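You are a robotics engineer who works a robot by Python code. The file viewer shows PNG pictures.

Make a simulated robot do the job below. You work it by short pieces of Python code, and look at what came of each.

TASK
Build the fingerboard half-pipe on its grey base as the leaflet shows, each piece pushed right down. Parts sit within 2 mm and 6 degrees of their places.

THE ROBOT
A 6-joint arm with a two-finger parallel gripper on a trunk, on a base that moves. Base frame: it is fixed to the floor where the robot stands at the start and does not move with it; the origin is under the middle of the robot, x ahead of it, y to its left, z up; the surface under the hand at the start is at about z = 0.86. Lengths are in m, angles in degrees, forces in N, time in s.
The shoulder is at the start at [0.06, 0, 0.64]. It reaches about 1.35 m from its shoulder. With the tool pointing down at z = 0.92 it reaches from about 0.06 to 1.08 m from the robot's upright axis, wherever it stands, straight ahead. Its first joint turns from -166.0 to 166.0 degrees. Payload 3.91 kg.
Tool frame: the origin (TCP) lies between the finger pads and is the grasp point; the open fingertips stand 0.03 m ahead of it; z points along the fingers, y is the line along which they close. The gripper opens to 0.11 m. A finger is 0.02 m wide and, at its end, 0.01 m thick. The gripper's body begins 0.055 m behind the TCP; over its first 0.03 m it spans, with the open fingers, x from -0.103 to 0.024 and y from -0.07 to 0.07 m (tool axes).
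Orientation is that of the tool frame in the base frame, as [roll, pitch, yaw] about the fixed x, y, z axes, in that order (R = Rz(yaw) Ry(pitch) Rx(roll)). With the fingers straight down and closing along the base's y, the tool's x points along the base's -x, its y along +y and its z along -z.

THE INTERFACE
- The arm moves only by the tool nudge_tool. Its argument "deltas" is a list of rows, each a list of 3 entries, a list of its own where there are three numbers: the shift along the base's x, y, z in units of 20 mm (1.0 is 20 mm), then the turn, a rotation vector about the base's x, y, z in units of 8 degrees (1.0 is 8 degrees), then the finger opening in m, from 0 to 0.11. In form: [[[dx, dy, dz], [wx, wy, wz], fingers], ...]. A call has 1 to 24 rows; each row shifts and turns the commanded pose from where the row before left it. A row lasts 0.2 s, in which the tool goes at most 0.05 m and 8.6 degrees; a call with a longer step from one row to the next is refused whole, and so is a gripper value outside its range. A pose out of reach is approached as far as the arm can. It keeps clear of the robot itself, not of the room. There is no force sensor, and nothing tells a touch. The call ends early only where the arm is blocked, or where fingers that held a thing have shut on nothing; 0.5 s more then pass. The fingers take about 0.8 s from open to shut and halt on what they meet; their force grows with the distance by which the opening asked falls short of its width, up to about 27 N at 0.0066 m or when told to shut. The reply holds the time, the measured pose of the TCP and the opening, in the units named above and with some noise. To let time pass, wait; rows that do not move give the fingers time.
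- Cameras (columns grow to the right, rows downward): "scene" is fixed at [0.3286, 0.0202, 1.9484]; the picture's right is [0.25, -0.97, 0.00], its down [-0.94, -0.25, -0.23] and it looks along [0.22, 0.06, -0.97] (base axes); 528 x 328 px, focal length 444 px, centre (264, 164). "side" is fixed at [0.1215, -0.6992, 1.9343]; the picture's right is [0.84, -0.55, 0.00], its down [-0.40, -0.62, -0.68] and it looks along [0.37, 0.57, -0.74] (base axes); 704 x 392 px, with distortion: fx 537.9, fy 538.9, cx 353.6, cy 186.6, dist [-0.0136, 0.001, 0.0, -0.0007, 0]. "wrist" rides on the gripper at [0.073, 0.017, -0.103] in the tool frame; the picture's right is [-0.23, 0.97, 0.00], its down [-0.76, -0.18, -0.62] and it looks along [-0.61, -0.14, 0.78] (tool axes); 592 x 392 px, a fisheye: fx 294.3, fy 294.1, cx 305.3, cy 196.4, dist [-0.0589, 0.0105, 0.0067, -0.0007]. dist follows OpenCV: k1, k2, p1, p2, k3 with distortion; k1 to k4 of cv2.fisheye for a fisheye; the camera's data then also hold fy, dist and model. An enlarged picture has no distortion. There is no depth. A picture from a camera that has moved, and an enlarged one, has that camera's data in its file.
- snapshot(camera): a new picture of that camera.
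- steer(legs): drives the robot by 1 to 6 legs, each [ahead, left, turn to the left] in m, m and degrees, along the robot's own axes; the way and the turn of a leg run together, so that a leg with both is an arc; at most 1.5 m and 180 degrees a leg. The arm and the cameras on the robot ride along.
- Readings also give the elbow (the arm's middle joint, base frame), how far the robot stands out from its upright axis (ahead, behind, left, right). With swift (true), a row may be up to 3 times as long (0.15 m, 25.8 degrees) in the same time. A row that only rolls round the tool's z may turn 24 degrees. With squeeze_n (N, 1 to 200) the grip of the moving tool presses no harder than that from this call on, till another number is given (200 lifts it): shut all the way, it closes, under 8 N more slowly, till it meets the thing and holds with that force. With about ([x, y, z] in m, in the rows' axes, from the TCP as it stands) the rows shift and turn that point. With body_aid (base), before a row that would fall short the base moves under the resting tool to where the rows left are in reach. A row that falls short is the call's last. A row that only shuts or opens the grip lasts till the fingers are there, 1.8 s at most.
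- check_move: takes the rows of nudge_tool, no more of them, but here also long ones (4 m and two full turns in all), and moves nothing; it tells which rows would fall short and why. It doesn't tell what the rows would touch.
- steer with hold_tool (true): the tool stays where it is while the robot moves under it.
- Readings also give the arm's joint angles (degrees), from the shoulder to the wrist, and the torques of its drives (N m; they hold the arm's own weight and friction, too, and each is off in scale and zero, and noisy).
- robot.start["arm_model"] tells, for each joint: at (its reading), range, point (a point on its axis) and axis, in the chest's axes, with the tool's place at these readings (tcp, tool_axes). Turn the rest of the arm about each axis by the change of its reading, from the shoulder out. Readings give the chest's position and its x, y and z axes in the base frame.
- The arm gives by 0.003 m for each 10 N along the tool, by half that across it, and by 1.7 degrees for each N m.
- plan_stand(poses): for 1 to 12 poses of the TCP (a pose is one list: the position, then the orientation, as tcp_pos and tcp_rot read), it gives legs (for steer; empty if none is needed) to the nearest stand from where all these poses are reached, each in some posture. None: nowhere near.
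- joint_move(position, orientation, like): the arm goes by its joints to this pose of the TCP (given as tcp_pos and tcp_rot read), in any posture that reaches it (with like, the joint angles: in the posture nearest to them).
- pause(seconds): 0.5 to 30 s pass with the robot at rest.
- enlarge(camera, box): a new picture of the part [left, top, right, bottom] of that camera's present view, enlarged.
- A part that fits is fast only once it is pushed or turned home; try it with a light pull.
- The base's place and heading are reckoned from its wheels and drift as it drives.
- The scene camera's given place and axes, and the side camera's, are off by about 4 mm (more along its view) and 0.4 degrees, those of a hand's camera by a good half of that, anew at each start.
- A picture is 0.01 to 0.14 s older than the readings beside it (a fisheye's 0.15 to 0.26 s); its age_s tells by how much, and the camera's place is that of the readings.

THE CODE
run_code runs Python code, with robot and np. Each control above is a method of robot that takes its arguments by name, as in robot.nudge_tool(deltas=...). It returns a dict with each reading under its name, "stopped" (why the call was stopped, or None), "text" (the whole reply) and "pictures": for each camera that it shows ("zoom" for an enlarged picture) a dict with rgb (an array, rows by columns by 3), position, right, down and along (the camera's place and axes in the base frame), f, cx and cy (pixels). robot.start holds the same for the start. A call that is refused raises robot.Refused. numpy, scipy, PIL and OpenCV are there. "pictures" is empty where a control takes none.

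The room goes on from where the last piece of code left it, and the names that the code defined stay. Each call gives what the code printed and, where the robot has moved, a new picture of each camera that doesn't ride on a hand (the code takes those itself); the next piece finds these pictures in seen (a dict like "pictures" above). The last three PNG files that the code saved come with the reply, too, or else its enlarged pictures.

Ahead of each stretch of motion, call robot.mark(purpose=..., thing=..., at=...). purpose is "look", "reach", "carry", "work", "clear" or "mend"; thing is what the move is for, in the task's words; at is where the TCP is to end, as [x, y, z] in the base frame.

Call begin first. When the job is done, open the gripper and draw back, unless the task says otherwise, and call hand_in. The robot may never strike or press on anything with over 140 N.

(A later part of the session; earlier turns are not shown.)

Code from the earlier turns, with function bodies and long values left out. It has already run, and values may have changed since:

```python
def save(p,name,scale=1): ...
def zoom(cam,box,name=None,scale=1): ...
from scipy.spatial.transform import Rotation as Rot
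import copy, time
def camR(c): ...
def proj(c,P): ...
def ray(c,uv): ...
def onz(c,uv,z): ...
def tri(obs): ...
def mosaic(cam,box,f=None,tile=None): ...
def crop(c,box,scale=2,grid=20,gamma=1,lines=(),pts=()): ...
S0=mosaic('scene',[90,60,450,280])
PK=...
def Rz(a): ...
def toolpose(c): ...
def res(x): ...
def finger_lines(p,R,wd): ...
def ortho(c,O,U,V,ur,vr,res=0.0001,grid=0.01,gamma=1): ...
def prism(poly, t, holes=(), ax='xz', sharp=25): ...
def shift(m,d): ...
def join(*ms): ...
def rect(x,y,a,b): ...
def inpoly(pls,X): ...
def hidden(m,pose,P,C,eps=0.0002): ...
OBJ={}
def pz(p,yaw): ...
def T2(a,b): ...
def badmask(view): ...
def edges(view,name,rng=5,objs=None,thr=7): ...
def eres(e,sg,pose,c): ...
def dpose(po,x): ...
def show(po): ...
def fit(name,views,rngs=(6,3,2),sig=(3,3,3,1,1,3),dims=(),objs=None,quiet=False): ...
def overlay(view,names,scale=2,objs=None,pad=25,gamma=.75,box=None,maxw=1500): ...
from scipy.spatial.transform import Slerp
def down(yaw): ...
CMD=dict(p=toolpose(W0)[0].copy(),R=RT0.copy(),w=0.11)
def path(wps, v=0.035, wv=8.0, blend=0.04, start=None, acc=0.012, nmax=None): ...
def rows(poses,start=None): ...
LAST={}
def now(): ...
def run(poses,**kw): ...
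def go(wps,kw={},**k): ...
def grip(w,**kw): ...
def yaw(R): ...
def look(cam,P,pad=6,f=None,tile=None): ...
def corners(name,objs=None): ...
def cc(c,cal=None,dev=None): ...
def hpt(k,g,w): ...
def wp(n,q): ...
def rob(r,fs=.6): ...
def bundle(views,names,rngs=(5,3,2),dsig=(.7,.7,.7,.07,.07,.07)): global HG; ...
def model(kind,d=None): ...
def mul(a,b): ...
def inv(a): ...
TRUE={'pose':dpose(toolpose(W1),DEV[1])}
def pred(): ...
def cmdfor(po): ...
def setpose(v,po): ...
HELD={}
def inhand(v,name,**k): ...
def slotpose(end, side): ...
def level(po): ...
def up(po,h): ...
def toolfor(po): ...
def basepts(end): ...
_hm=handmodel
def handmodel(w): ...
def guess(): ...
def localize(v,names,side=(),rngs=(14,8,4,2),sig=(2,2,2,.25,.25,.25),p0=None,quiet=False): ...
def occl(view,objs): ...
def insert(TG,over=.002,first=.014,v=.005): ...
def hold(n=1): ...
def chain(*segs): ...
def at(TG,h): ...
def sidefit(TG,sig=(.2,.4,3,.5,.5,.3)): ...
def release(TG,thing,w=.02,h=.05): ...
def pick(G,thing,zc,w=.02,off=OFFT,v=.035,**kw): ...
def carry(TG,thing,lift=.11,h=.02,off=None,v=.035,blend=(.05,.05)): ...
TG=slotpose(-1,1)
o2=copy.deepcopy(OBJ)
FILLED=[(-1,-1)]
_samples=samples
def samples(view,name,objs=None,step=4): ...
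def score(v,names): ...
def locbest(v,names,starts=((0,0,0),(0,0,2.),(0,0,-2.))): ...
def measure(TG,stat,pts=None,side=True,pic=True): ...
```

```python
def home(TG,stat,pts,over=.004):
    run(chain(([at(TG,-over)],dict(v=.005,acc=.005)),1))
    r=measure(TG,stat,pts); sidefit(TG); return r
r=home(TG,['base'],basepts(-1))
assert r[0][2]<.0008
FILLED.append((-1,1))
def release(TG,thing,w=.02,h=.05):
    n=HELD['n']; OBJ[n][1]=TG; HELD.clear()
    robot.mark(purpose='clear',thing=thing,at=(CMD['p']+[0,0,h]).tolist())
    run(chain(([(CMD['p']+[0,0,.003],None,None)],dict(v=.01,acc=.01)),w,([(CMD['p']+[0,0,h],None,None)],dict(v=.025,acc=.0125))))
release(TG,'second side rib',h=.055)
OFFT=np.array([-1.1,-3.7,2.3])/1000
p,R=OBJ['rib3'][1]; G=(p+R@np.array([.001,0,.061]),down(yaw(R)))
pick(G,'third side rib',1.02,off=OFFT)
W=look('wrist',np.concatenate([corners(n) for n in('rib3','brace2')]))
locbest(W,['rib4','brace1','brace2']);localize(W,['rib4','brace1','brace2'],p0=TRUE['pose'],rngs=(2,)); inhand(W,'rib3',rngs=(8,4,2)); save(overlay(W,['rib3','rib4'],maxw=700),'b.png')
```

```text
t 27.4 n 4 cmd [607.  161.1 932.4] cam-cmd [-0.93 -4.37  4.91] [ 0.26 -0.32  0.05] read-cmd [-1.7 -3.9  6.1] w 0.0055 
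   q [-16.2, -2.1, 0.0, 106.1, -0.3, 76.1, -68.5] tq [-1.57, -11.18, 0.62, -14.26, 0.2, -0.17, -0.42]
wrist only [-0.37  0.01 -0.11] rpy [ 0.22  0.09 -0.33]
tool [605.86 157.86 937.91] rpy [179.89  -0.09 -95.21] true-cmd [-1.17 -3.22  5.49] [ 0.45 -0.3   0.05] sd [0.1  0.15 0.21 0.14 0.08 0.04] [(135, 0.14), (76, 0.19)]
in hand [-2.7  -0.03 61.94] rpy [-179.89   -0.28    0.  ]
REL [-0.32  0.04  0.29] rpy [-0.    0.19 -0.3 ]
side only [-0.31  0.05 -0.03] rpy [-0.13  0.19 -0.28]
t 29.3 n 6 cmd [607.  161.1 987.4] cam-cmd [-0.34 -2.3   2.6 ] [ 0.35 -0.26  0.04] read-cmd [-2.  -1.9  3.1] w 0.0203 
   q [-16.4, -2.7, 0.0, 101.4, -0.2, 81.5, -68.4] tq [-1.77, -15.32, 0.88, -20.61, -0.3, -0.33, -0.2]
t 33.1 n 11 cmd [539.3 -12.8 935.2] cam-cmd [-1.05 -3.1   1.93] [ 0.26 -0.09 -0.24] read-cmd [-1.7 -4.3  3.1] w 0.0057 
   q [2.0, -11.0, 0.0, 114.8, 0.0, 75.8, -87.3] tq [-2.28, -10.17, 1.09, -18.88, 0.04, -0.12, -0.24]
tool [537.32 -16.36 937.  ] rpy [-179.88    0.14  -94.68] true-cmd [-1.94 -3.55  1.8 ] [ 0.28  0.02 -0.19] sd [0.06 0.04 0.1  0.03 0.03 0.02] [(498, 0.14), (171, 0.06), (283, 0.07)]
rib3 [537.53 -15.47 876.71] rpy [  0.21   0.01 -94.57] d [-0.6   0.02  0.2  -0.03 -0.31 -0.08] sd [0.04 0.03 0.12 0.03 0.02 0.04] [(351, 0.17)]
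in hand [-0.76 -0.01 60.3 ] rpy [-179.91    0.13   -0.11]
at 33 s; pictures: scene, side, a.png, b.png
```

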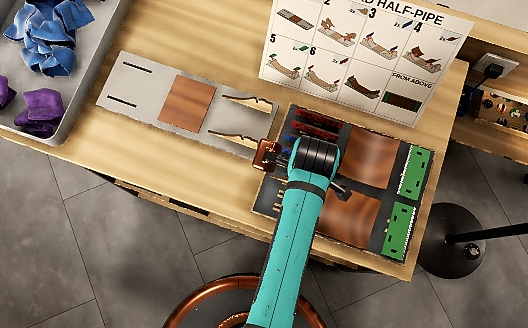

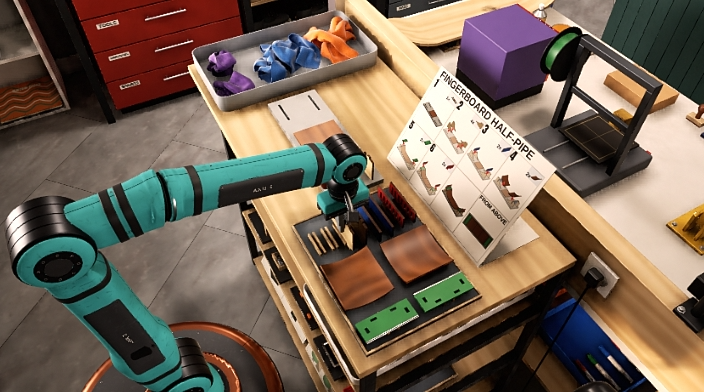

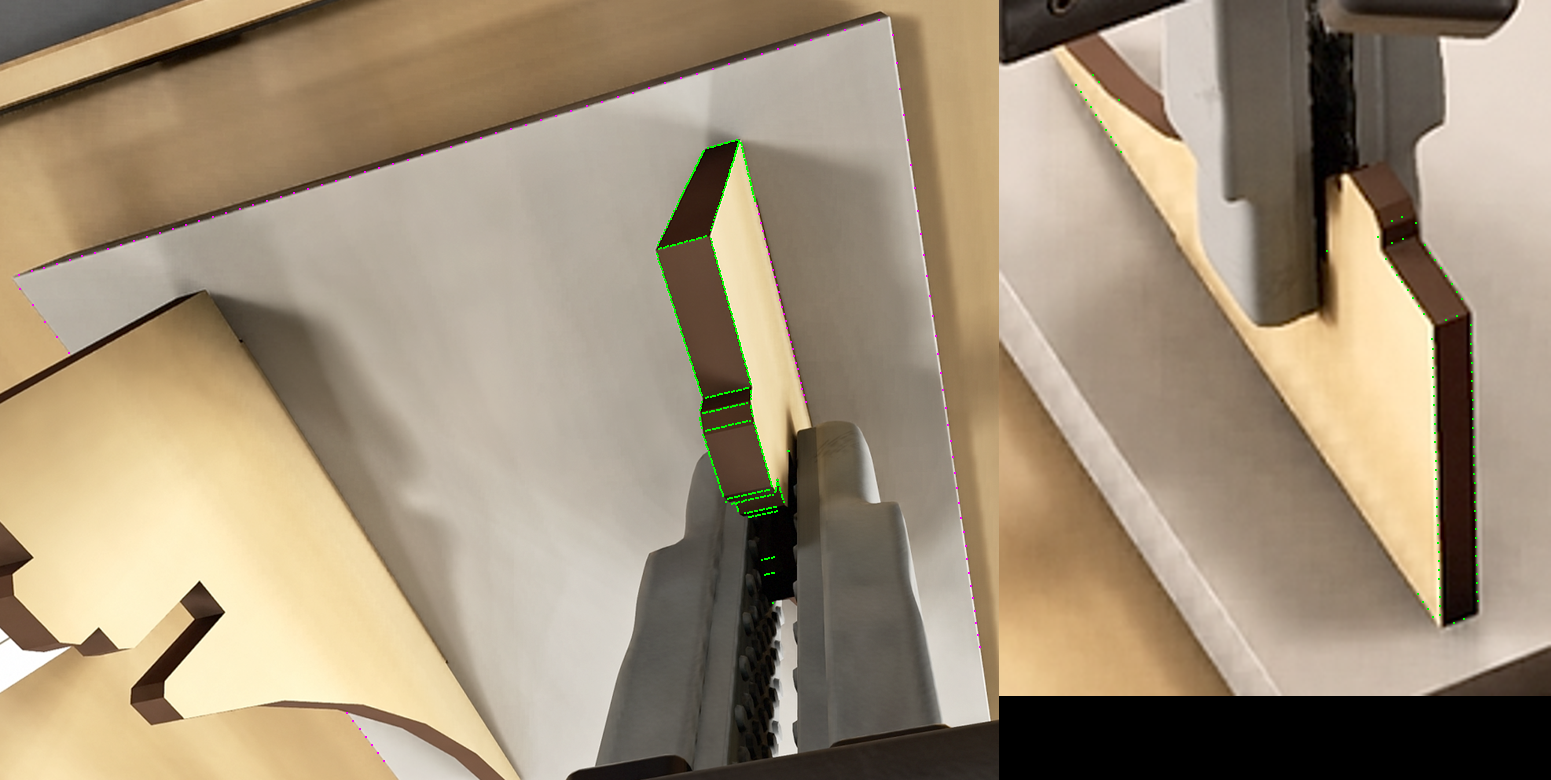

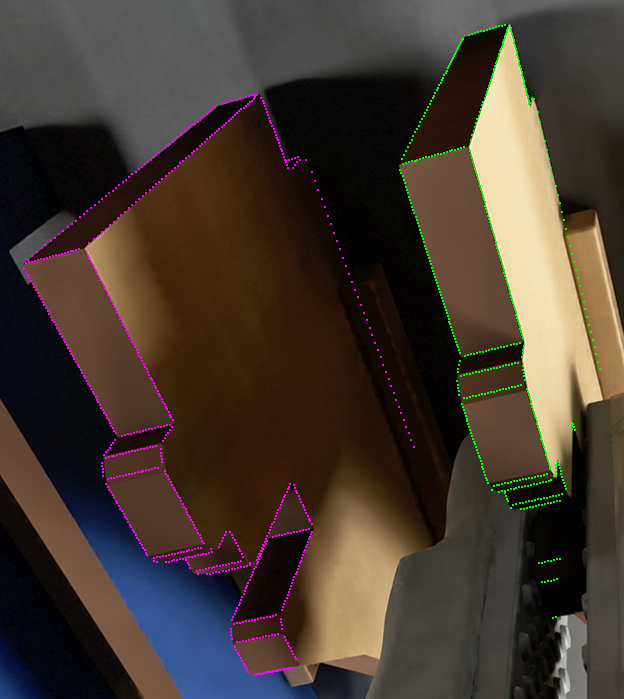

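```python
from scipy.spatial import cKDTree
SC=cc(dict(robot.start['pictures']['scene'],cam='scene')); SD=cc(dict(robot.start['pictures']['side'],cam='side'))
LL=T2(*PK['leaf_l']);LR=T2(*PK['leaf_r']);LT=tri([(SC,(474.5,22.5)),(SD,(557,170.5))])[0]; print(LL,LR,LT)
def grid2(o,a,b,h=.004): 
    u=np.linspace(0,1,int(np.linalg.norm(a)/h)+2);v=np.linspace(0,1,int(np.linalg.norm(b)/h)+2); return (o+u[:,None,None]*a+v[None,:,None]*b).reshape(-1,3)
b1=tri([(SC,(59,143)),(SD,(222,99))])[0]; b2=onz(SD,(376,52),b1[2]); print('bin',b1,b2)
ENV={'leaflet':grid2(LL,LR-LL,LT-LR),'bin':grid2(b1,b2-b1,np.array([.02,.2,0])),'cloth':grid2(b1+[0,.04,.04],b2-b1,np.array([.02,.15,0]))}
t1,t2,t3=[T2(*PK[k]) for k in('tray_nl','tray_nr','tray_fr')]; t4=t1+t3-t2; print('tray',t1,t2,t3)
ENV['tray']=np.concatenate([grid2(a,b-a,np.array([0,0,-.01]),.003) for a,b in((t1,t2),(t2,t3),(t3,t4),(t4,t1))]+[grid2(np.r_[t2[:2],.8664],(t1-t2)*[1,1,0],(t3-t2)*[1,1,0],.003)])
e1=onz(cc(S0),(0,655),.86);e2=onz(cc(S0),(1925,1315),.86); print('table edge',e1,e2)
ENV['table']=grid2(e2,(e1-e2)*1.3,np.array([.55,-.045,0]),.005)
def cloud(m,h=.002):
    P=[grid2(*q,h) for q in m['quads']]
    for pls,ix,z in m['caps']:
        lo=pls[0].min(0);hi=pls[0].max(0); g=np.array(np.meshgrid(np.arange(lo[0],hi[0],h),np.arange(lo[1],hi[1],h))).reshape(2,-1).T; g=g[inpoly(pls,g)]
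        Q=np.zeros((len(g),3));Q[:,ix[0]]=g[:,0];Q[:,ix[1]]=g[:,1];Q[:,ix[2]]=z;P.append(Q)
    return np.concatenate(P)
def bx(x,y,z): return shift(prism(rect(np.mean(x),np.mean(y),abs(x[1]-x[0]),abs(y[1]-y[0])),abs(z[1]-z[0]),(),'xy'),[0,0,np.mean(z)])
HB={'body':cloud(bx((-28,25),(-57,57),(-55,-110)),.004),'box':cloud(bx((-135,-55),(-30,30),(-72,-185)),.005),'cam':cloud(bx((55,105),(-4,42),(-88,-140)),.005),'wrist':cloud(bx((-55,55),(-55,55),(-110,-260)),.008)}
def fing(w):
    w=w*500; return np.concatenate([cloud(join(bx((-10,10),(s*w,s*(w+10)),(30,10)),bx((-12,12),(s*w,s*(w+15)),(10,-10)),bx((-14,14),(s*w,s*(w+17)),(-10,-55))),.002) for s in(-1,1)])
def clearance(ps,skip=(),lim=.03,first=0):
    tr={k:cKDTree(v) for k,v in ENV.items()}
    for n,(k,(p,R)) in OBJ.items():
        if n!=HELD.get('n') and n not in skip: tr[n]=cKDTree(cloud(model(k))@R.T+p)
    out={}; c=TRUE['cmd']; p0,R0=TRUE['pose']
    hp=cloud(model(OBJ[HELD['n']][0]),.003)@HELD['rel'][1].T+HELD['rel'][0] if HELD else None
    for i,(p,R,w) in enumerate(ps):
        if i<first: continue
        p=p+p0-c['p'];R=R0@c['R'].T@R; parts=dict(HB,fingers=fing(max(w,LAST['r']['width']) if HELD else max(w,.005)))
        if HELD: parts['held']=hp
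        for a,Q in parts.items():
            Q=Q@R.T+p
            for b,t in tr.items():
                if (Q.min(0)>t.maxes+lim).any() or (Q.max(0)<t.mins-lim).any(): continue
                d=t.query(Q,distance_upper_bound=lim)[0].min()
                if d<lim: out.setdefault((a,b),[]).append((i,int(d*1000)))
    for k,v in out.items(): print('  ',k,v)
def flow(pts,Rs,N,rr=(0,1),blend=.05,w=None,start=None,wr=(0,1),ease=.25):
    st=start or CMD; dense=path([(q,None,None) for q in pts],v=.004,acc=.004,blend=blend,start=st) if sum(np.linalg.norm(np.diff([st['p']]+list(pts),axis=0),axis=1))<.7 else path([(q,None,None) for q in pts],v=.008,acc=.008,blend=blend,start=st)
    P=np.array([st['p']]+[q[0] for q in dense]); t=(np.arange(N)+.5)/N; sp=np.minimum(1,np.minimum(t,1-t)/ease+.12); s=np.cumsum(sp)/sp.sum()*(len(P)-1)
    RR=Rot.from_matrix([st['R']]+list(Rs)); a=np.r_[0,np.cumsum((RR[1:]*RR[:-1].inv()).magnitude()+1e-9)]; sl=Slerp(a/a[-1],RR); k=(np.arange(N)+1)/N
    u=np.clip((k-rr[0])/(rr[1]-rr[0]),0,1); uw=np.clip((k-wr[0])/(wr[1]-wr[0]),0,1); w=st['w'] if w is None else w
    return [(np.array([np.interp(s[i],range(len(P)),P[:,j]) for j in range(3)]),sl(u[i]).as_matrix(),st['w']+(w-st['w'])*uw[i]) for i in range(N)]
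def endof(ps): return dict(p=ps[-1][0],R=ps[-1][1],w=ps[-1][2])
def steps(ps):
    r=rows(ps); return 'max step %.0f mm %.1f deg'%(max(np.linalg.norm(q[0]) for q in r)*20,max(np.linalg.norm(q[1]) for q in r)*8)
TG=slotpose(1,-1); cp,cR=cmdfor(toolfor(up(TG,.023))); p=CMD['p']
A=path([(p+[0,0,.092],None,0.)],v=.03)
B=flow([p+[0,0,.125],np.r_[cp[:2],p[2]+.125],cp],[down(175),cR],23,start=endof(A),blend=[.05,.08]); B+=B[-1:]
print(steps(A+B)); clearance(A+B)
```

```text
[0.7915 0.1608 0.8623] [ 0.7611 -0.2576  0.861 ] [ 0.9139 -0.2702  1.1174]
bin [0.479  0.5623 0.9382] [0.996  0.5174 0.9382]
tray [0.4467 0.0895 0.8664] [ 0.4162 -0.3005  0.8731] [ 0.7135 -0.3233  0.8698]
table edge [0.4477 0.5052 0.86  ] [ 0.3913 -0.3201  0.86  ]
max step 33 mm 7.8 deg
   ('fingers', 'rib4') [(0, 14), (1, 19), (2, 29)]
   ('held', 'tray') [(0, 11)]
   ('held', 'table') [(0, 17), (27, 28), (28, 28)]
   ('held', 'rib4') [(0, 28), (1, 28), (2, 28), (3, 28)]
   ('held', 'sheetA') [(0, 13), (1, 27)]
   ('held', 'bin') [(24, 22), (25, 19), (26, 18), (27, 18), (28, 18)]
   ('held', 'base') [(26, 19), (27, 13), (28, 13)]
at 33 s; pictures: none, as the robot has not moved
```

```python
robot.mark(purpose='carry',thing='third side rib',at=toolfor(TG)[0].tolist())
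run(A); run(B)
measure(TG,['base'],basepts(1))
```

```text
t 34.6 n 5 cmd [ 539.3  -12.8 1027.2] cam-cmd [-1.31 -2.96  1.02] [ 0.34 -0.07 -0.22] read-cmd [-1.5 -3.3  2.8] w 0.0057 
   q [1.9, -11.6, 0.0, 105.8, 0.1, 85.5, -87.2] tq [-1.48, -8.77, 1.32, -20.62, -0.22, -0.22, -0.13]
t 40.4 n 24 cmd [735.1 475.5 957.2] cam-cmd [-0.54 -2.71  1.72] [-0.33  0.27 -0.19] read-cmd [ 0.3 -2.6  3.2] w 0.0057 
   q [-35.2, 22.7, 0.0, 72.1, -0.5, 85.3, 130.1] tq [-0.89, -33.3, 1.28, -21.02, -0.58, -0.16, -0.28]
wrist only [ 1.57 -1.05 22.08] rpy [-0.29  0.62  0.52]
tool [734.31 474.08 957.96] rpy [179.93   0.61  85.48] true-cmd [-0.8  -1.43  0.78] [-0.2   0.09  0.32] sd [0.19 0.17 0.25 0.11 0.13 0.04] [(300, 0.1), (101, 0.38)]
in hand [-0.96  0.13 60.55] rpy [179.92   0.05  -0.09]
REL [ 1.51 -1.07 21.74] rpy [-0.14  0.55  0.49]
at 40 s; pictures: scene, side, a.png
```

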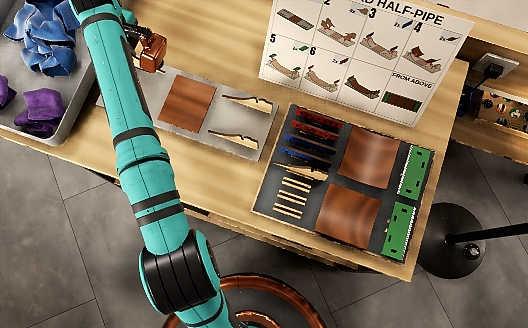

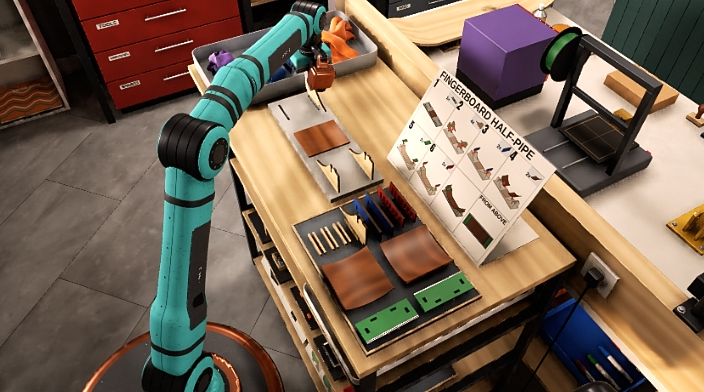

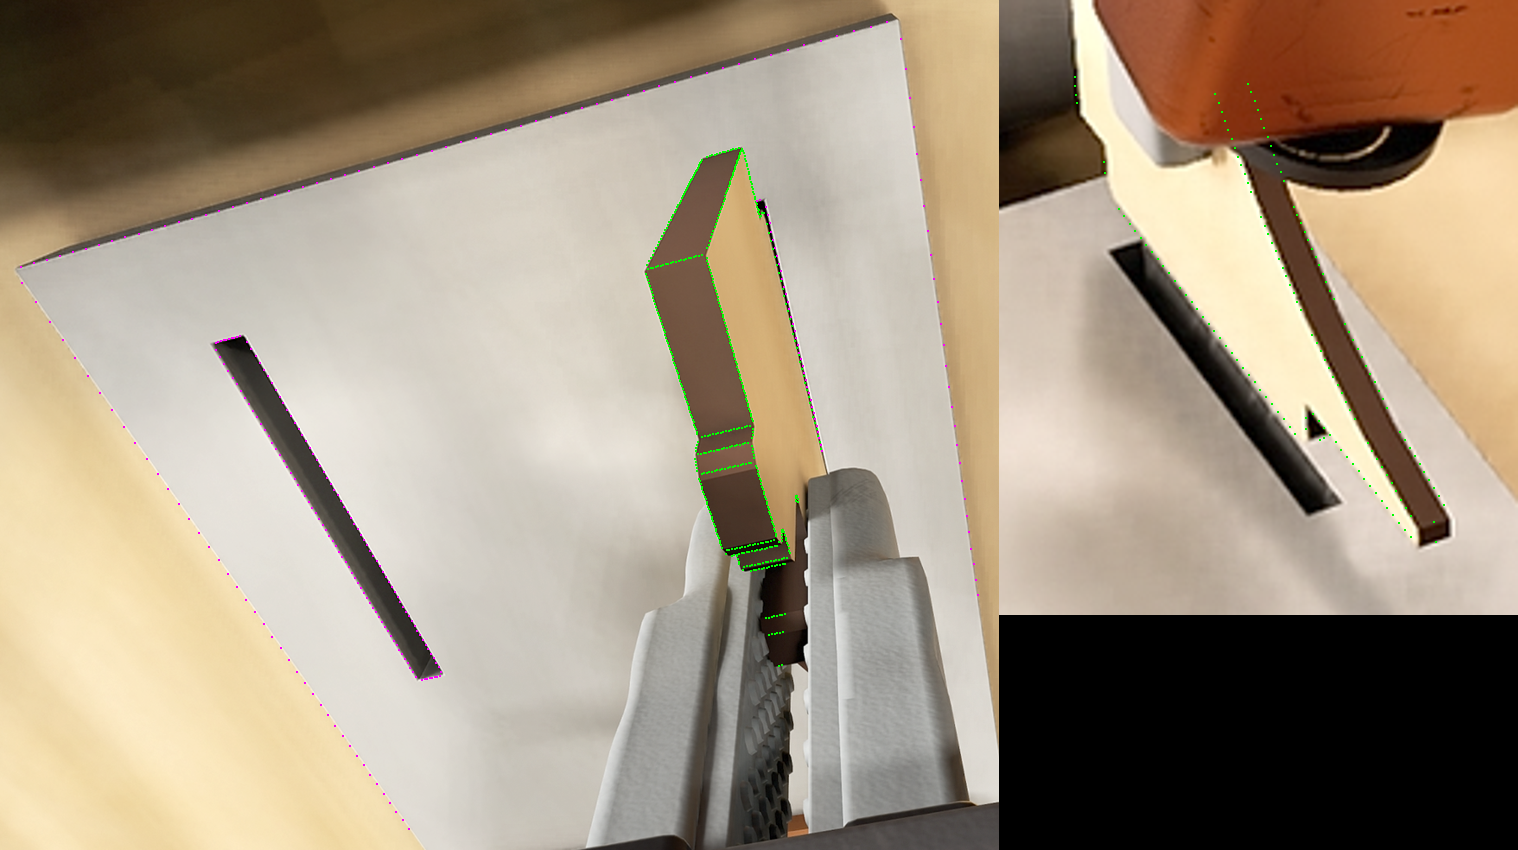

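```python
HB['box']=cloud(bx((-125,-50),(-30,30),(-55,-185)),.005)
def handmodel(w): return join(_hm(w),shift(prism(rect(78,18,50,45),50,(),'xy'),[0,0,-115]),bx((-115,-50),(-30,30),(-55,-100)))
def enter(TG,thing,stat,pts,h1=.0135,h2=.006):
    robot.mark(purpose='work',thing=thing,at=toolfor(TG)[0].tolist())
    run(chain(([at(TG,h1)],dict(v=.005,acc=.005)),([at(TG,h2)],dict(v=.003,acc=.003))))
    r=measure(TG,stat,pts); return r
r=enter(TG,'third side rib, pushed into its slot',['base'],basepts(1))
if r[0][2]<.008:
    FILLED.append((1,-1)); r=home(TG,['base'],basepts(1))
```

```text
t 41.8 n 5 cmd [734.  473.5 941.4] cam-cmd [-0.55 -2.51  2.04] [-0.2   0.07 -0.08] read-cmd [ 1.2 -3.2  4.1] w 0.0057 
   q [-34.9, 22.3, 0.0, 74.3, 0.1, 83.2, 130.3] tq [-1.52, -33.65, 1.46, -20.59, -0.34, -0.21, -0.19]
wrist only [-0.28 -0.23  8.22] rpy [-0.05 -0.06 -0.42]
tool [733.4  471.52 943.97] rpy [-179.89   -0.13   84.55] true-cmd [-0.63 -1.98  2.53] [-0.01  0.11 -0.12] sd [0.18 0.15 0.28 0.11 0.14 0.04] [(295, 0.15), (70, 0.41)]
in hand [-0.96  0.06 60.52] rpy [179.97   0.04  -0.07]
REL [-0.34 -0.11  7.77] rpy [ 0.08 -0.17 -0.46]
t 42.7 n 4 cmd [733.9 474.  929.7] cam-cmd [-1.38 -2.64  7.09] [-0.03 -0.18 -0.11] read-cmd [-1.6 -3.   7.9] w 0.0057 
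   q [-35.1, 22.3, 0.0, 75.1, -0.2, 82.2, 130.0] tq [-0.87, -27.81, 0.96, -13.48, -0.03, 0.34, -0.34]
wrist only [0.29 0.16 0.  ] rpy [-0.45  0.09 -0.06]
tool [732.68 472.45 936.15] rpy [179.68   0.02  85.02] true-cmd [-1.2  -1.59  6.48] [-0.02 -0.24 -0.12] sd [0.19 0.13 0.26 0.11 0.15 0.04] [(271, 0.09), (55, 0.16)]
in hand [-1.06  0.1  60.57] rpy [179.89  -0.04   0.  ]
REL [ 0.28  0.19 -0.1 ] rpy [-0.43  0.06 -0.07]
side only [ 0.24  0.17 -0.5 ] rpy [-0.32 -0.   -0.06]
at 43 s; pictures: scene, side, a.png
```

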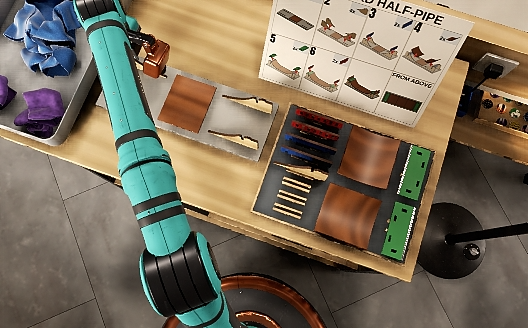

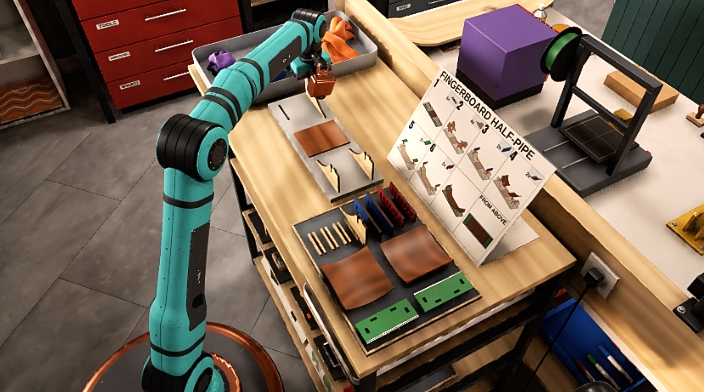

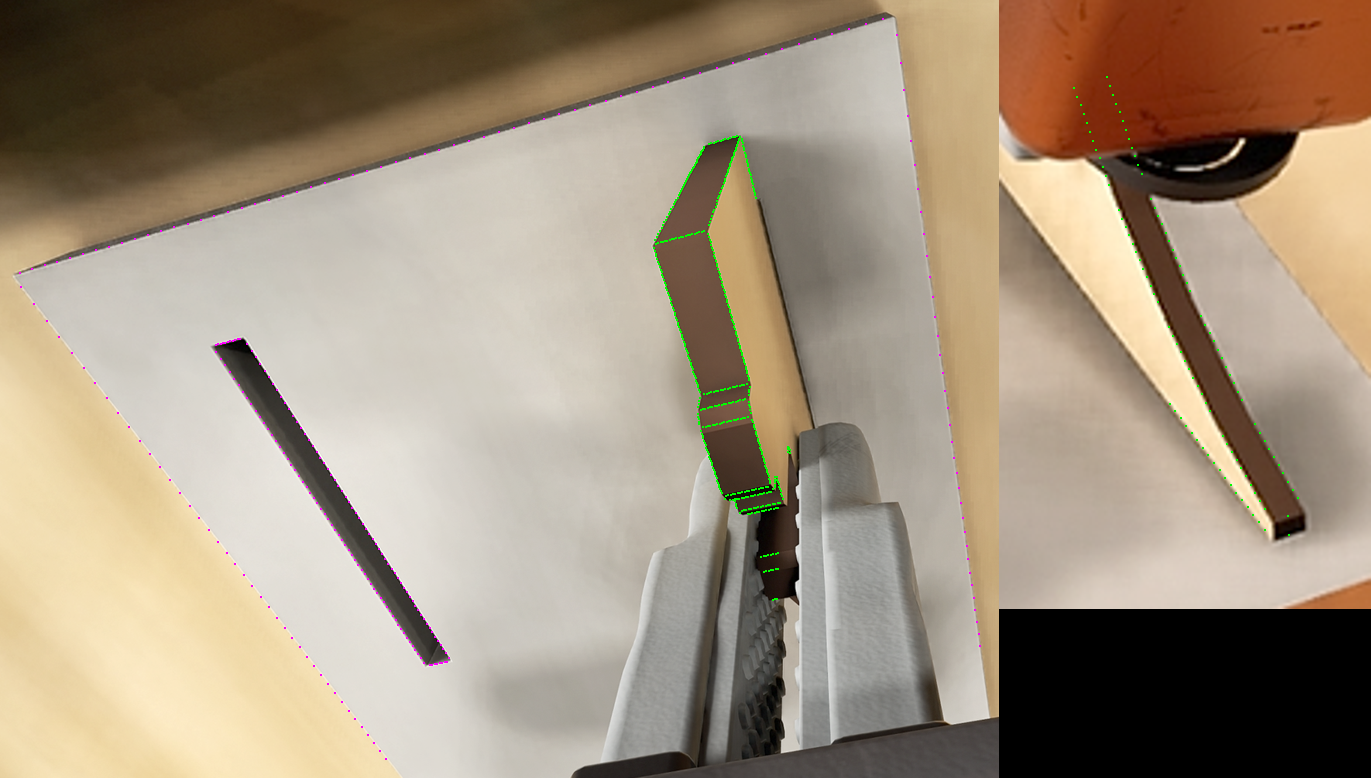

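```python
release(TG,'third side rib',h=.055)
OFFT=np.array([-1.6,-3.4,2.0])/1000; ROFFT=Rot.from_rotvec(np.radians([.15,0,-.05])).as_matrix()
p,R=OBJ['rib4'][1]; G=(p+R@np.array([.001,0,.061]),down(yaw(R)+180))
pick(G,'fourth side rib',1.02,off=OFFT,v=.042)
W=look('wrist',np.concatenate([corners(n) for n in('rib4','rail1','sheetA')]))
locbest(W,['rail1','brace1','brace2']);localize(W,['rail1','brace1','brace2','sheetA'],p0=TRUE['pose'],rngs=(2,)); inhand(W,'rib4',rngs=(8,4,2)); save(overlay(W,['rib4','rail1','brace1','brace2','sheetA'],maxw=1500,gamma=.6),'b.png')
```

```text
t 44.6 n 6 cmd [733.9 474.  984.7] cam-cmd [-0.32 -3.15  1.16] [-0.08 -0.19 -0.08] read-cmd [-0.5 -3.5  2. ] w 0.0195 
   q [-35.0, 22.2, 0.0, 70.0, -0.3, 87.3, 130.0] tq [-0.98, -31.88, 1.0, -20.49, -0.23, -0.15, -0.26]
t 49.8 n 19 cmd [573.7 -15.8 935.4] cam-cmd [-2.35 -3.34  0.46] [-0.22  0.14  0.23] read-cmd [ 0.3 -3.8  3. ] w 0.0056 
   q [2.0, -7.5, 0.0, 111.6, -0.4, 75.8, 92.4] tq [-1.68, -12.08, 1.39, -18.62, -0.22, -0.25, -0.27]
tool [571.99 -19.28 936.11] rpy [-179.74    0.48   85.67] true-cmd [-1.74 -3.47  0.74] [-0.31  0.3   0.15] sd [0.03 0.07 0.06 0.05 0.03 0.02] [(886, 0.07), (199, 0.06), (253, 0.1), (103, 0.07)]
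rib4 [571.86 -17.69 876.42] rpy [ -0.31   0.02 -94.61] d [-0.15  0.53  0.06  0.06  0.12 -0.07] sd [0.06 0.69 0.72 0.46 0.09 0.06] [(407, 0.08)]
in hand [ 2.09  0.02 59.67] rpy [ 179.95   -0.51 -179.73]
at 50 s; pictures: scene, side, b.png
```

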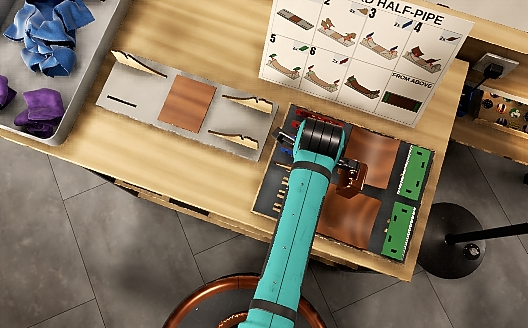

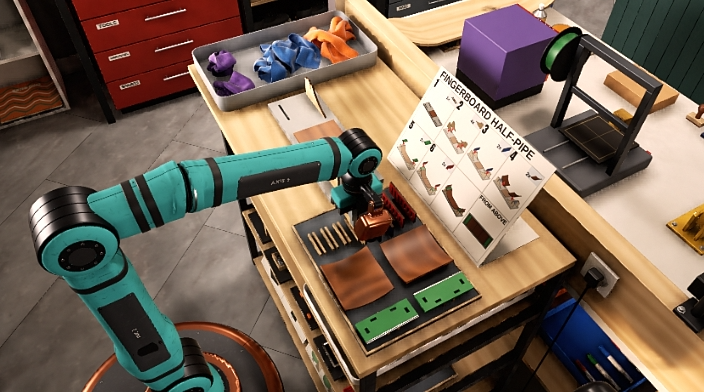

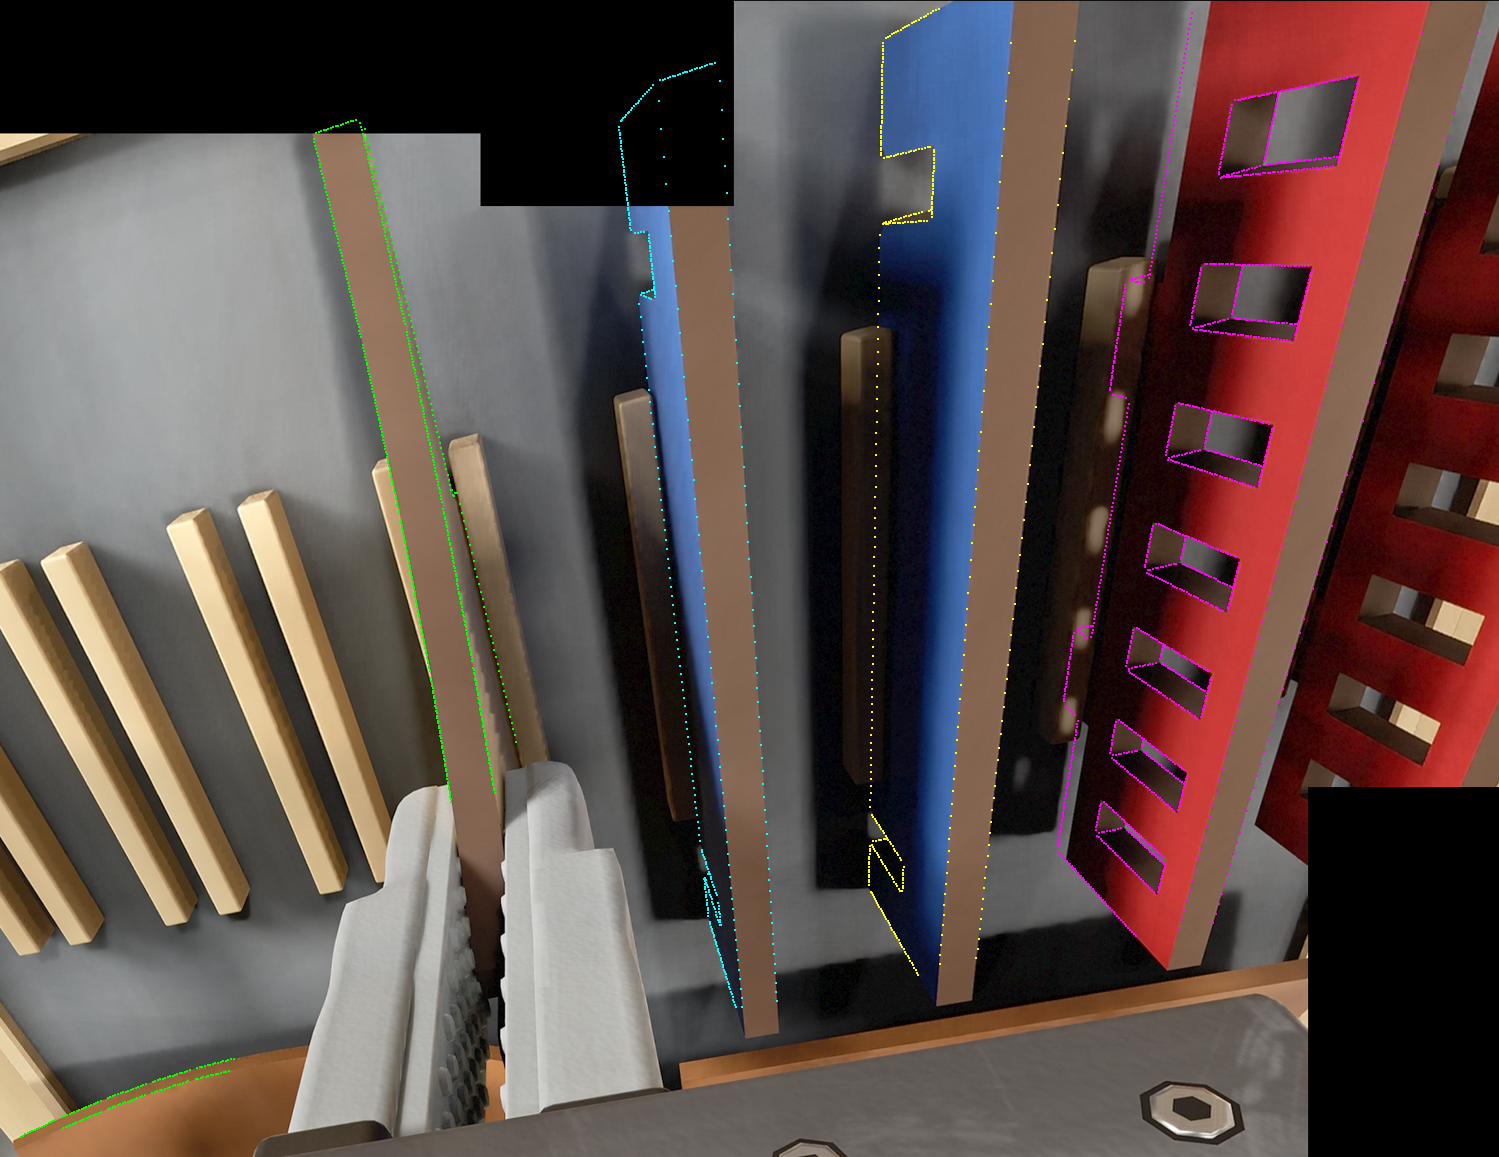

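```python
OBJ['rib4'][1]=dpose(OBJ['rib4'][1],np.array([-.04,-.5,0.1,0,0,0])); inhand(W,'rib4',rngs=(2,),sig=(2,.1,.1,.3,.5,1))
def measure(TG,stat,pts=None,side=True,pic=True,hs=(2,2,2,.5,1,1)):
    n=HELD['n']; OBJ[n][1]=mul(guess(),HELD['rel'])
    if pts is None: W,D=LAST['W'],LAST['D']
    else: W=look('wrist',np.concatenate([pts,corners(n)])); D=[look('side',corners(n))] if side else []
    LAST.update(W=W,D=D)
    locbest(W,stat); fit(n,[W],rngs=(8,4,2),sig=HELD.get('hs',hs),quiet=True); HELD['rel']=mul(inv(TRUE['pose']),OBJ[n][1])
    print('wrist only',show(mul(inv(TG),OBJ[n][1])))
    localize(W,stat,D,rngs=(4,2),p0=TRUE['pose']); print('in hand',show(HELD['rel'])); print('REL',show(mul(inv(TG),OBJ[n][1])))
    if pic:
        a=overlay(W,[n]+stat,maxw=1000)
        if D:
            b=overlay(D[0],[n],3,maxw=700); h=max(len(a),len(b)); a=np.hstack([np.pad(q,((0,h-len(q)),(0,0),(0,0))) for q in(a,b)])
        save(a,'a.png')
    return mul(inv(TG),OBJ[n][1])
HELD['hs']=(2,.1,.1,.3,.5,1)
Sx=look('scene',corners('base'),pad=12);Dx=look('side',corners('base'),pad=20)
for n,e,s_ in(('rib1',-1,-1),('rib2',-1,1),('rib3',1,-1)): fit(n,[Sx,Dx],quiet=True); print(n,show(mul(inv(slotpose(e,s_)),OBJ[n][1])))
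zoom('side',[185,10,385,115],'b.png',2)
TG=slotpose(1,1); cp,cR=cmdfor(toolfor(up(TG,.022))); p=CMD['p']
A=path([(p+[0,0,.07],None,0.)],v=.03)
B=flow([p+[0,0,.125],np.r_[cp[:2],p[2]+.125],cp],[down(175),cR],23,start=endof(A),blend=[.05,.05]); B+=B[-1:]
print(steps(A+B)); clearance(A+B)
```

```text
rib4 [571.82 -18.17 876.54] rpy [ -0.25   0.06 -94.62] d [-0.    0.02  0.01  0.04 -0.06 -0.01] sd [0.03 0.1  0.1  0.22 0.05 0.04] [(407, 0.1)]
in hand [ 1.6   0.01 59.56] rpy [-179.99   -0.55 -179.72]
rib1 [-0.21  0.52 -0.75] rpy [-0.14  0.11  0.02]
rib2 [-0.34  0.06 -0.07] rpy [-0.13  0.14 -0.23]
rib3 [ 0.64  0.15 -0.38] rpy [ 0.17 -0.33  0.09]
max step 34 mm 7.8 deg
   ('fingers', 'brace1') [(0, 24)]
   ('held', 'tray') [(0, 11)]
   ('held', 'table') [(0, 18), (26, 27), (27, 27)]
   ('held', 'sheetA') [(0, 13), (1, 22)]
   ('held', 'sheetB') [(0, 29)]
   ('held', 'bin') [(23, 22), (24, 19), (25, 19), (26, 18), (27, 18)]
   ('held', 'base') [(25, 18), (26, 12), (27, 12)]
at 50 s; pictures: b.png
```

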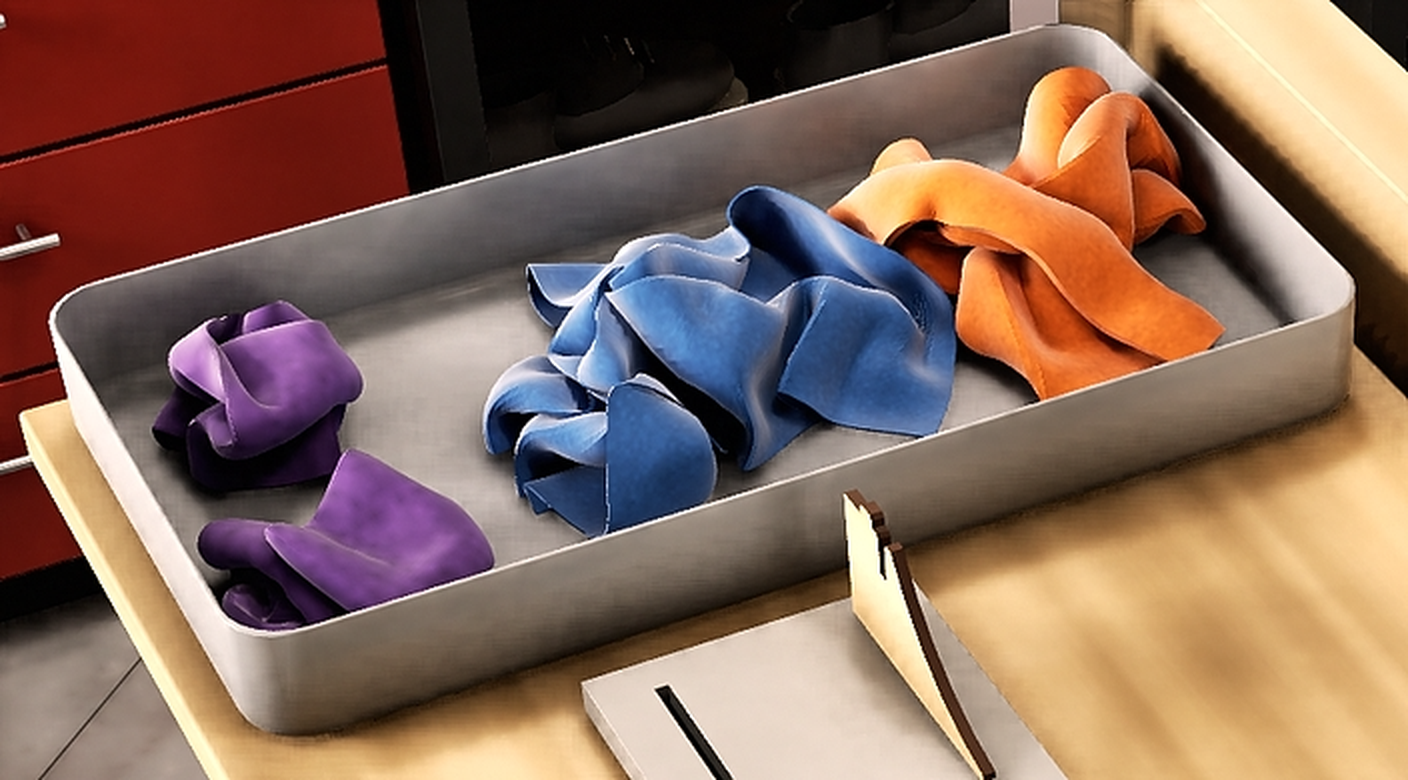

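```python
zb=dict(zoom('side',[185,10,385,115]),cam='side'); c=cc(zb)
f1=onz(c,(400/2,712/2),.861); f2=onz(c,(1300/2,425/2),.861); n=np.cross(f2-f1,[0,0,1]); d=ray(c,(700/2,508/2)); top=c['position']+d*((f1-c['position'])@n)/(d@n); print('bin foot',f1,f2,'rim',top)
ENV['bin']=grid2(np.r_[f1[:2],top[2]],f2-f1,np.array([.02,.2,0])); ENV['cloth']=grid2(np.r_[f1[:2],top[2]]+[0,.04,.02],f2-f1,np.array([.02,.15,0]))
robot.mark(purpose='carry',thing='fourth side rib',at=toolfor(TG)[0].tolist())
run(A); run(B)
measure(TG,['base'],basepts(1)); sidefit(TG,(1,2,3,.5,.5,.5))
```

```text
bin foot [0.5391 0.5845 0.861 ] [0.9941 0.5476 0.861 ] rim [0.6884 0.5724 0.9189]
t 51.1 n 4 cmd [ 573.7  -15.8 1005.4] cam-cmd [-0.56 -2.98  1.36] [-0.23  0.12  0.04] read-cmd [-0.9 -1.1  2. ] w 0.0056 
   q [1.9, -8.2, 0.0, 104.9, -0.4, 83.2, 92.5] tq [-0.71, -11.91, 1.59, -20.83, -0.31, -0.32, -0.3]
t 56.9 n 24 cmd [635.2 484.1 956.5] cam-cmd [-0.96 -0.55 -0.  ] [-0.12 -0.07 -0.3 ] read-cmd [-0.2 -1.7  2.6] w 0.0056 
   q [-40.0, 14.6, 0.0, 83.9, 0.2, 80.5, -45.0] tq [-0.57, -28.12, 0.79, -21.38, -0.12, -0.41, -0.26]
wrist only [ 3.14 -0.16 21.73] rpy [-0.1  -0.51 -0.27]
tool [633.6  483.36 956.76] rpy [-179.64    0.92  -95.06] true-cmd [-1.63 -0.77  0.25] [ 0.03 -0.09 -0.28] sd [0.11 0.17 0.18 0.09 0.08 0.04] [(253, 0.12), (100, 0.12)]
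in hand [ 1.62  0.14 59.57] rpy [-179.85   -0.4  -179.91]
REL [ 3.07 -0.1  21.49] rpy [-0.21 -0.52 -0.24]
side only [ 2.99 -0.15 21.16] rpy [-0.15 -0.63 -0.2 ]
at 57 s; pictures: scene, side, a.png
```

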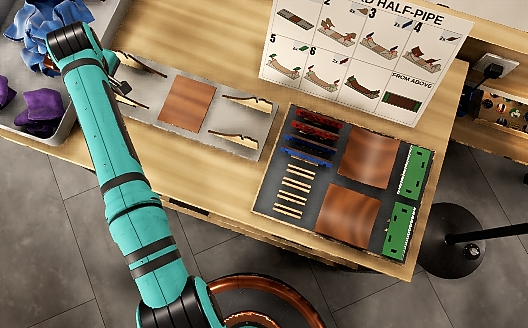

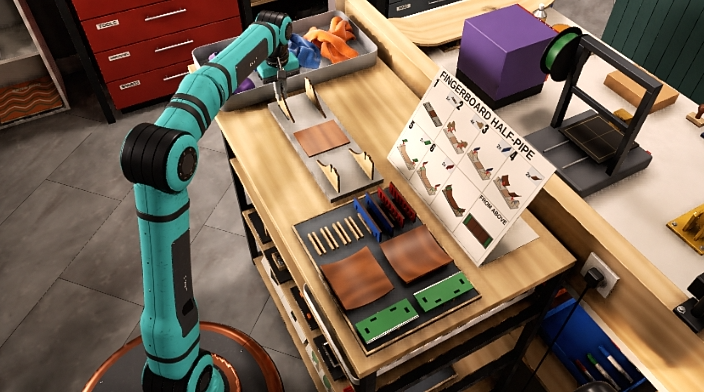

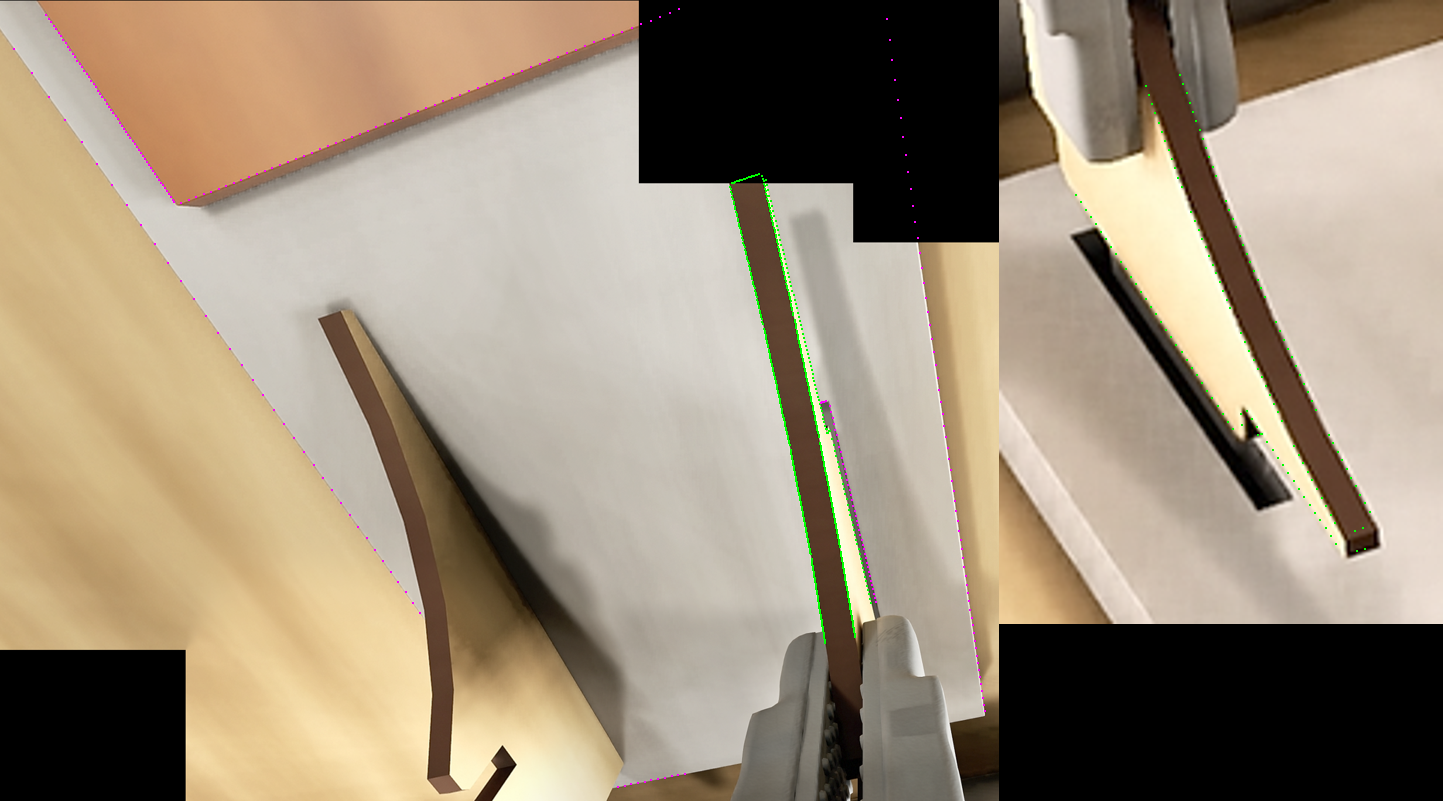

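```python
r=enter(TG,'fourth side rib, pushed into its slot',['base'],basepts(1))
if r[0][2]<.008:
    FILLED.append((1,1)); r=home(TG,['base'],basepts(1),over=.003)
```

```text
t 58.2 n 5 cmd [635.1 481.6 941. ] cam-cmd [-0.   -3.28  3.24] [ 0.18  0.19 -0.05] read-cmd [ 0.1 -3.2  4.2] w 0.0056 
   q [-39.7, 14.8, 0.0, 85.0, 0.5, 79.8, -45.8] tq [0.07, -25.84, 1.81, -18.36, -0.77, -0.28, -0.15]
wrist only [-0.79  0.19  8.36] rpy [-0.14 -0.28  0.33]
tool [633.74 479.89 944.53] rpy [179.83   0.66 -94.56] true-cmd [-1.38 -1.72  3.52] [ 0.32  0.21 -0.02] sd [0.12 0.16 0.21 0.09 0.09 0.05] [(233, 0.06), (93, 0.26)]
in hand [ 1.63  0.12 59.58] rpy [-179.88   -0.35 -179.92]
REL [-0.66 -0.02  9.25] rpy [ 0.29 -0.32  0.27]
at 58 s; pictures: scene, side, a.png
```

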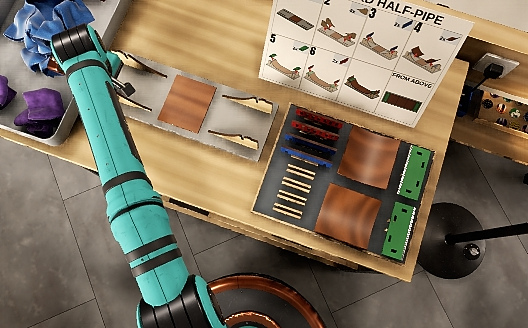

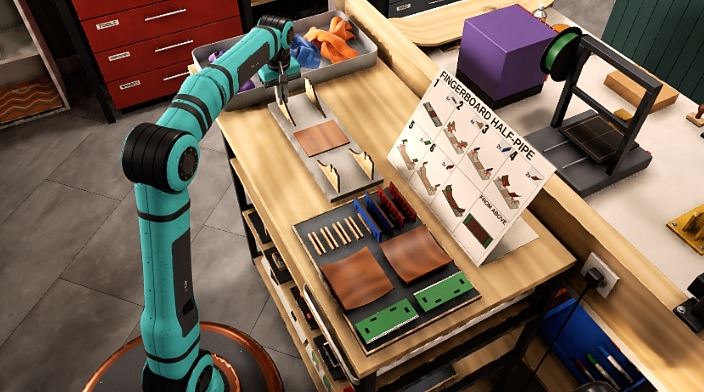

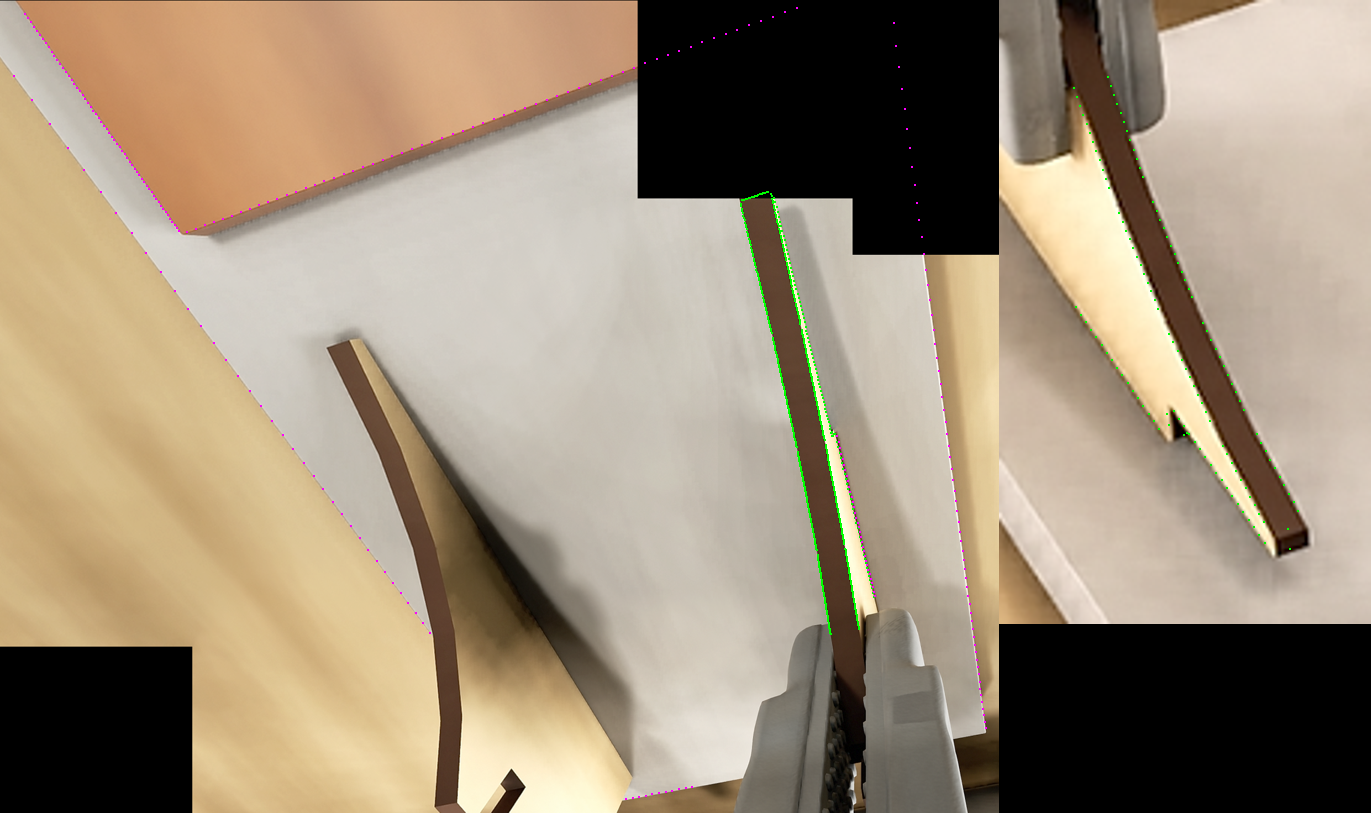

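```python
def sidezoom(P,half=25,cam='side'):
    uv=proj(SD if cam=='side' else SC,P)[0]; z=zoom(cam,[uv[0]-half,uv[1]-half*.56,uv[0]+half,uv[1]+half*.56]); z['cam']=cam; return z
z=sidezoom(TG[0]+[0,-.02,.01],22); save(z,'a.png',2)
r=measure(TG,['base'],basepts(1),pic=False); sidefit(TG,(1,2,3,.5,.5,.5))
W=LAST['W']; uv=proj(cc(W),mul(TG,pz([-.04,0,0],0))[0])[0]
save(overlay(W,['rib4','base'],3,box=[uv[0]-100,uv[1]-80,uv[0]+200,uv[1]+380],gamma=1),'b.png')
```

```text
wrist only [-0.79  0.18  8.43] rpy [-0.12 -0.3   0.32]
tool [633.76 479.89 944.55] rpy [179.82   0.66 -94.57] true-cmd [-1.37 -1.71  3.54] [ 0.32  0.22 -0.02] sd [0.12 0.16 0.21 0.09 0.09 0.05] [(233, 0.06), (94, 0.24)]
in hand [ 1.65  0.12 59.58] rpy [-179.88   -0.32 -179.92]
REL [-0.67 -0.03  9.28] rpy [ 0.3  -0.34  0.27]
side only [-0.99 -0.26  8.99] rpy [ 0.29 -0.44  0.22]
at 58 s; pictures: a.png, b.png
```

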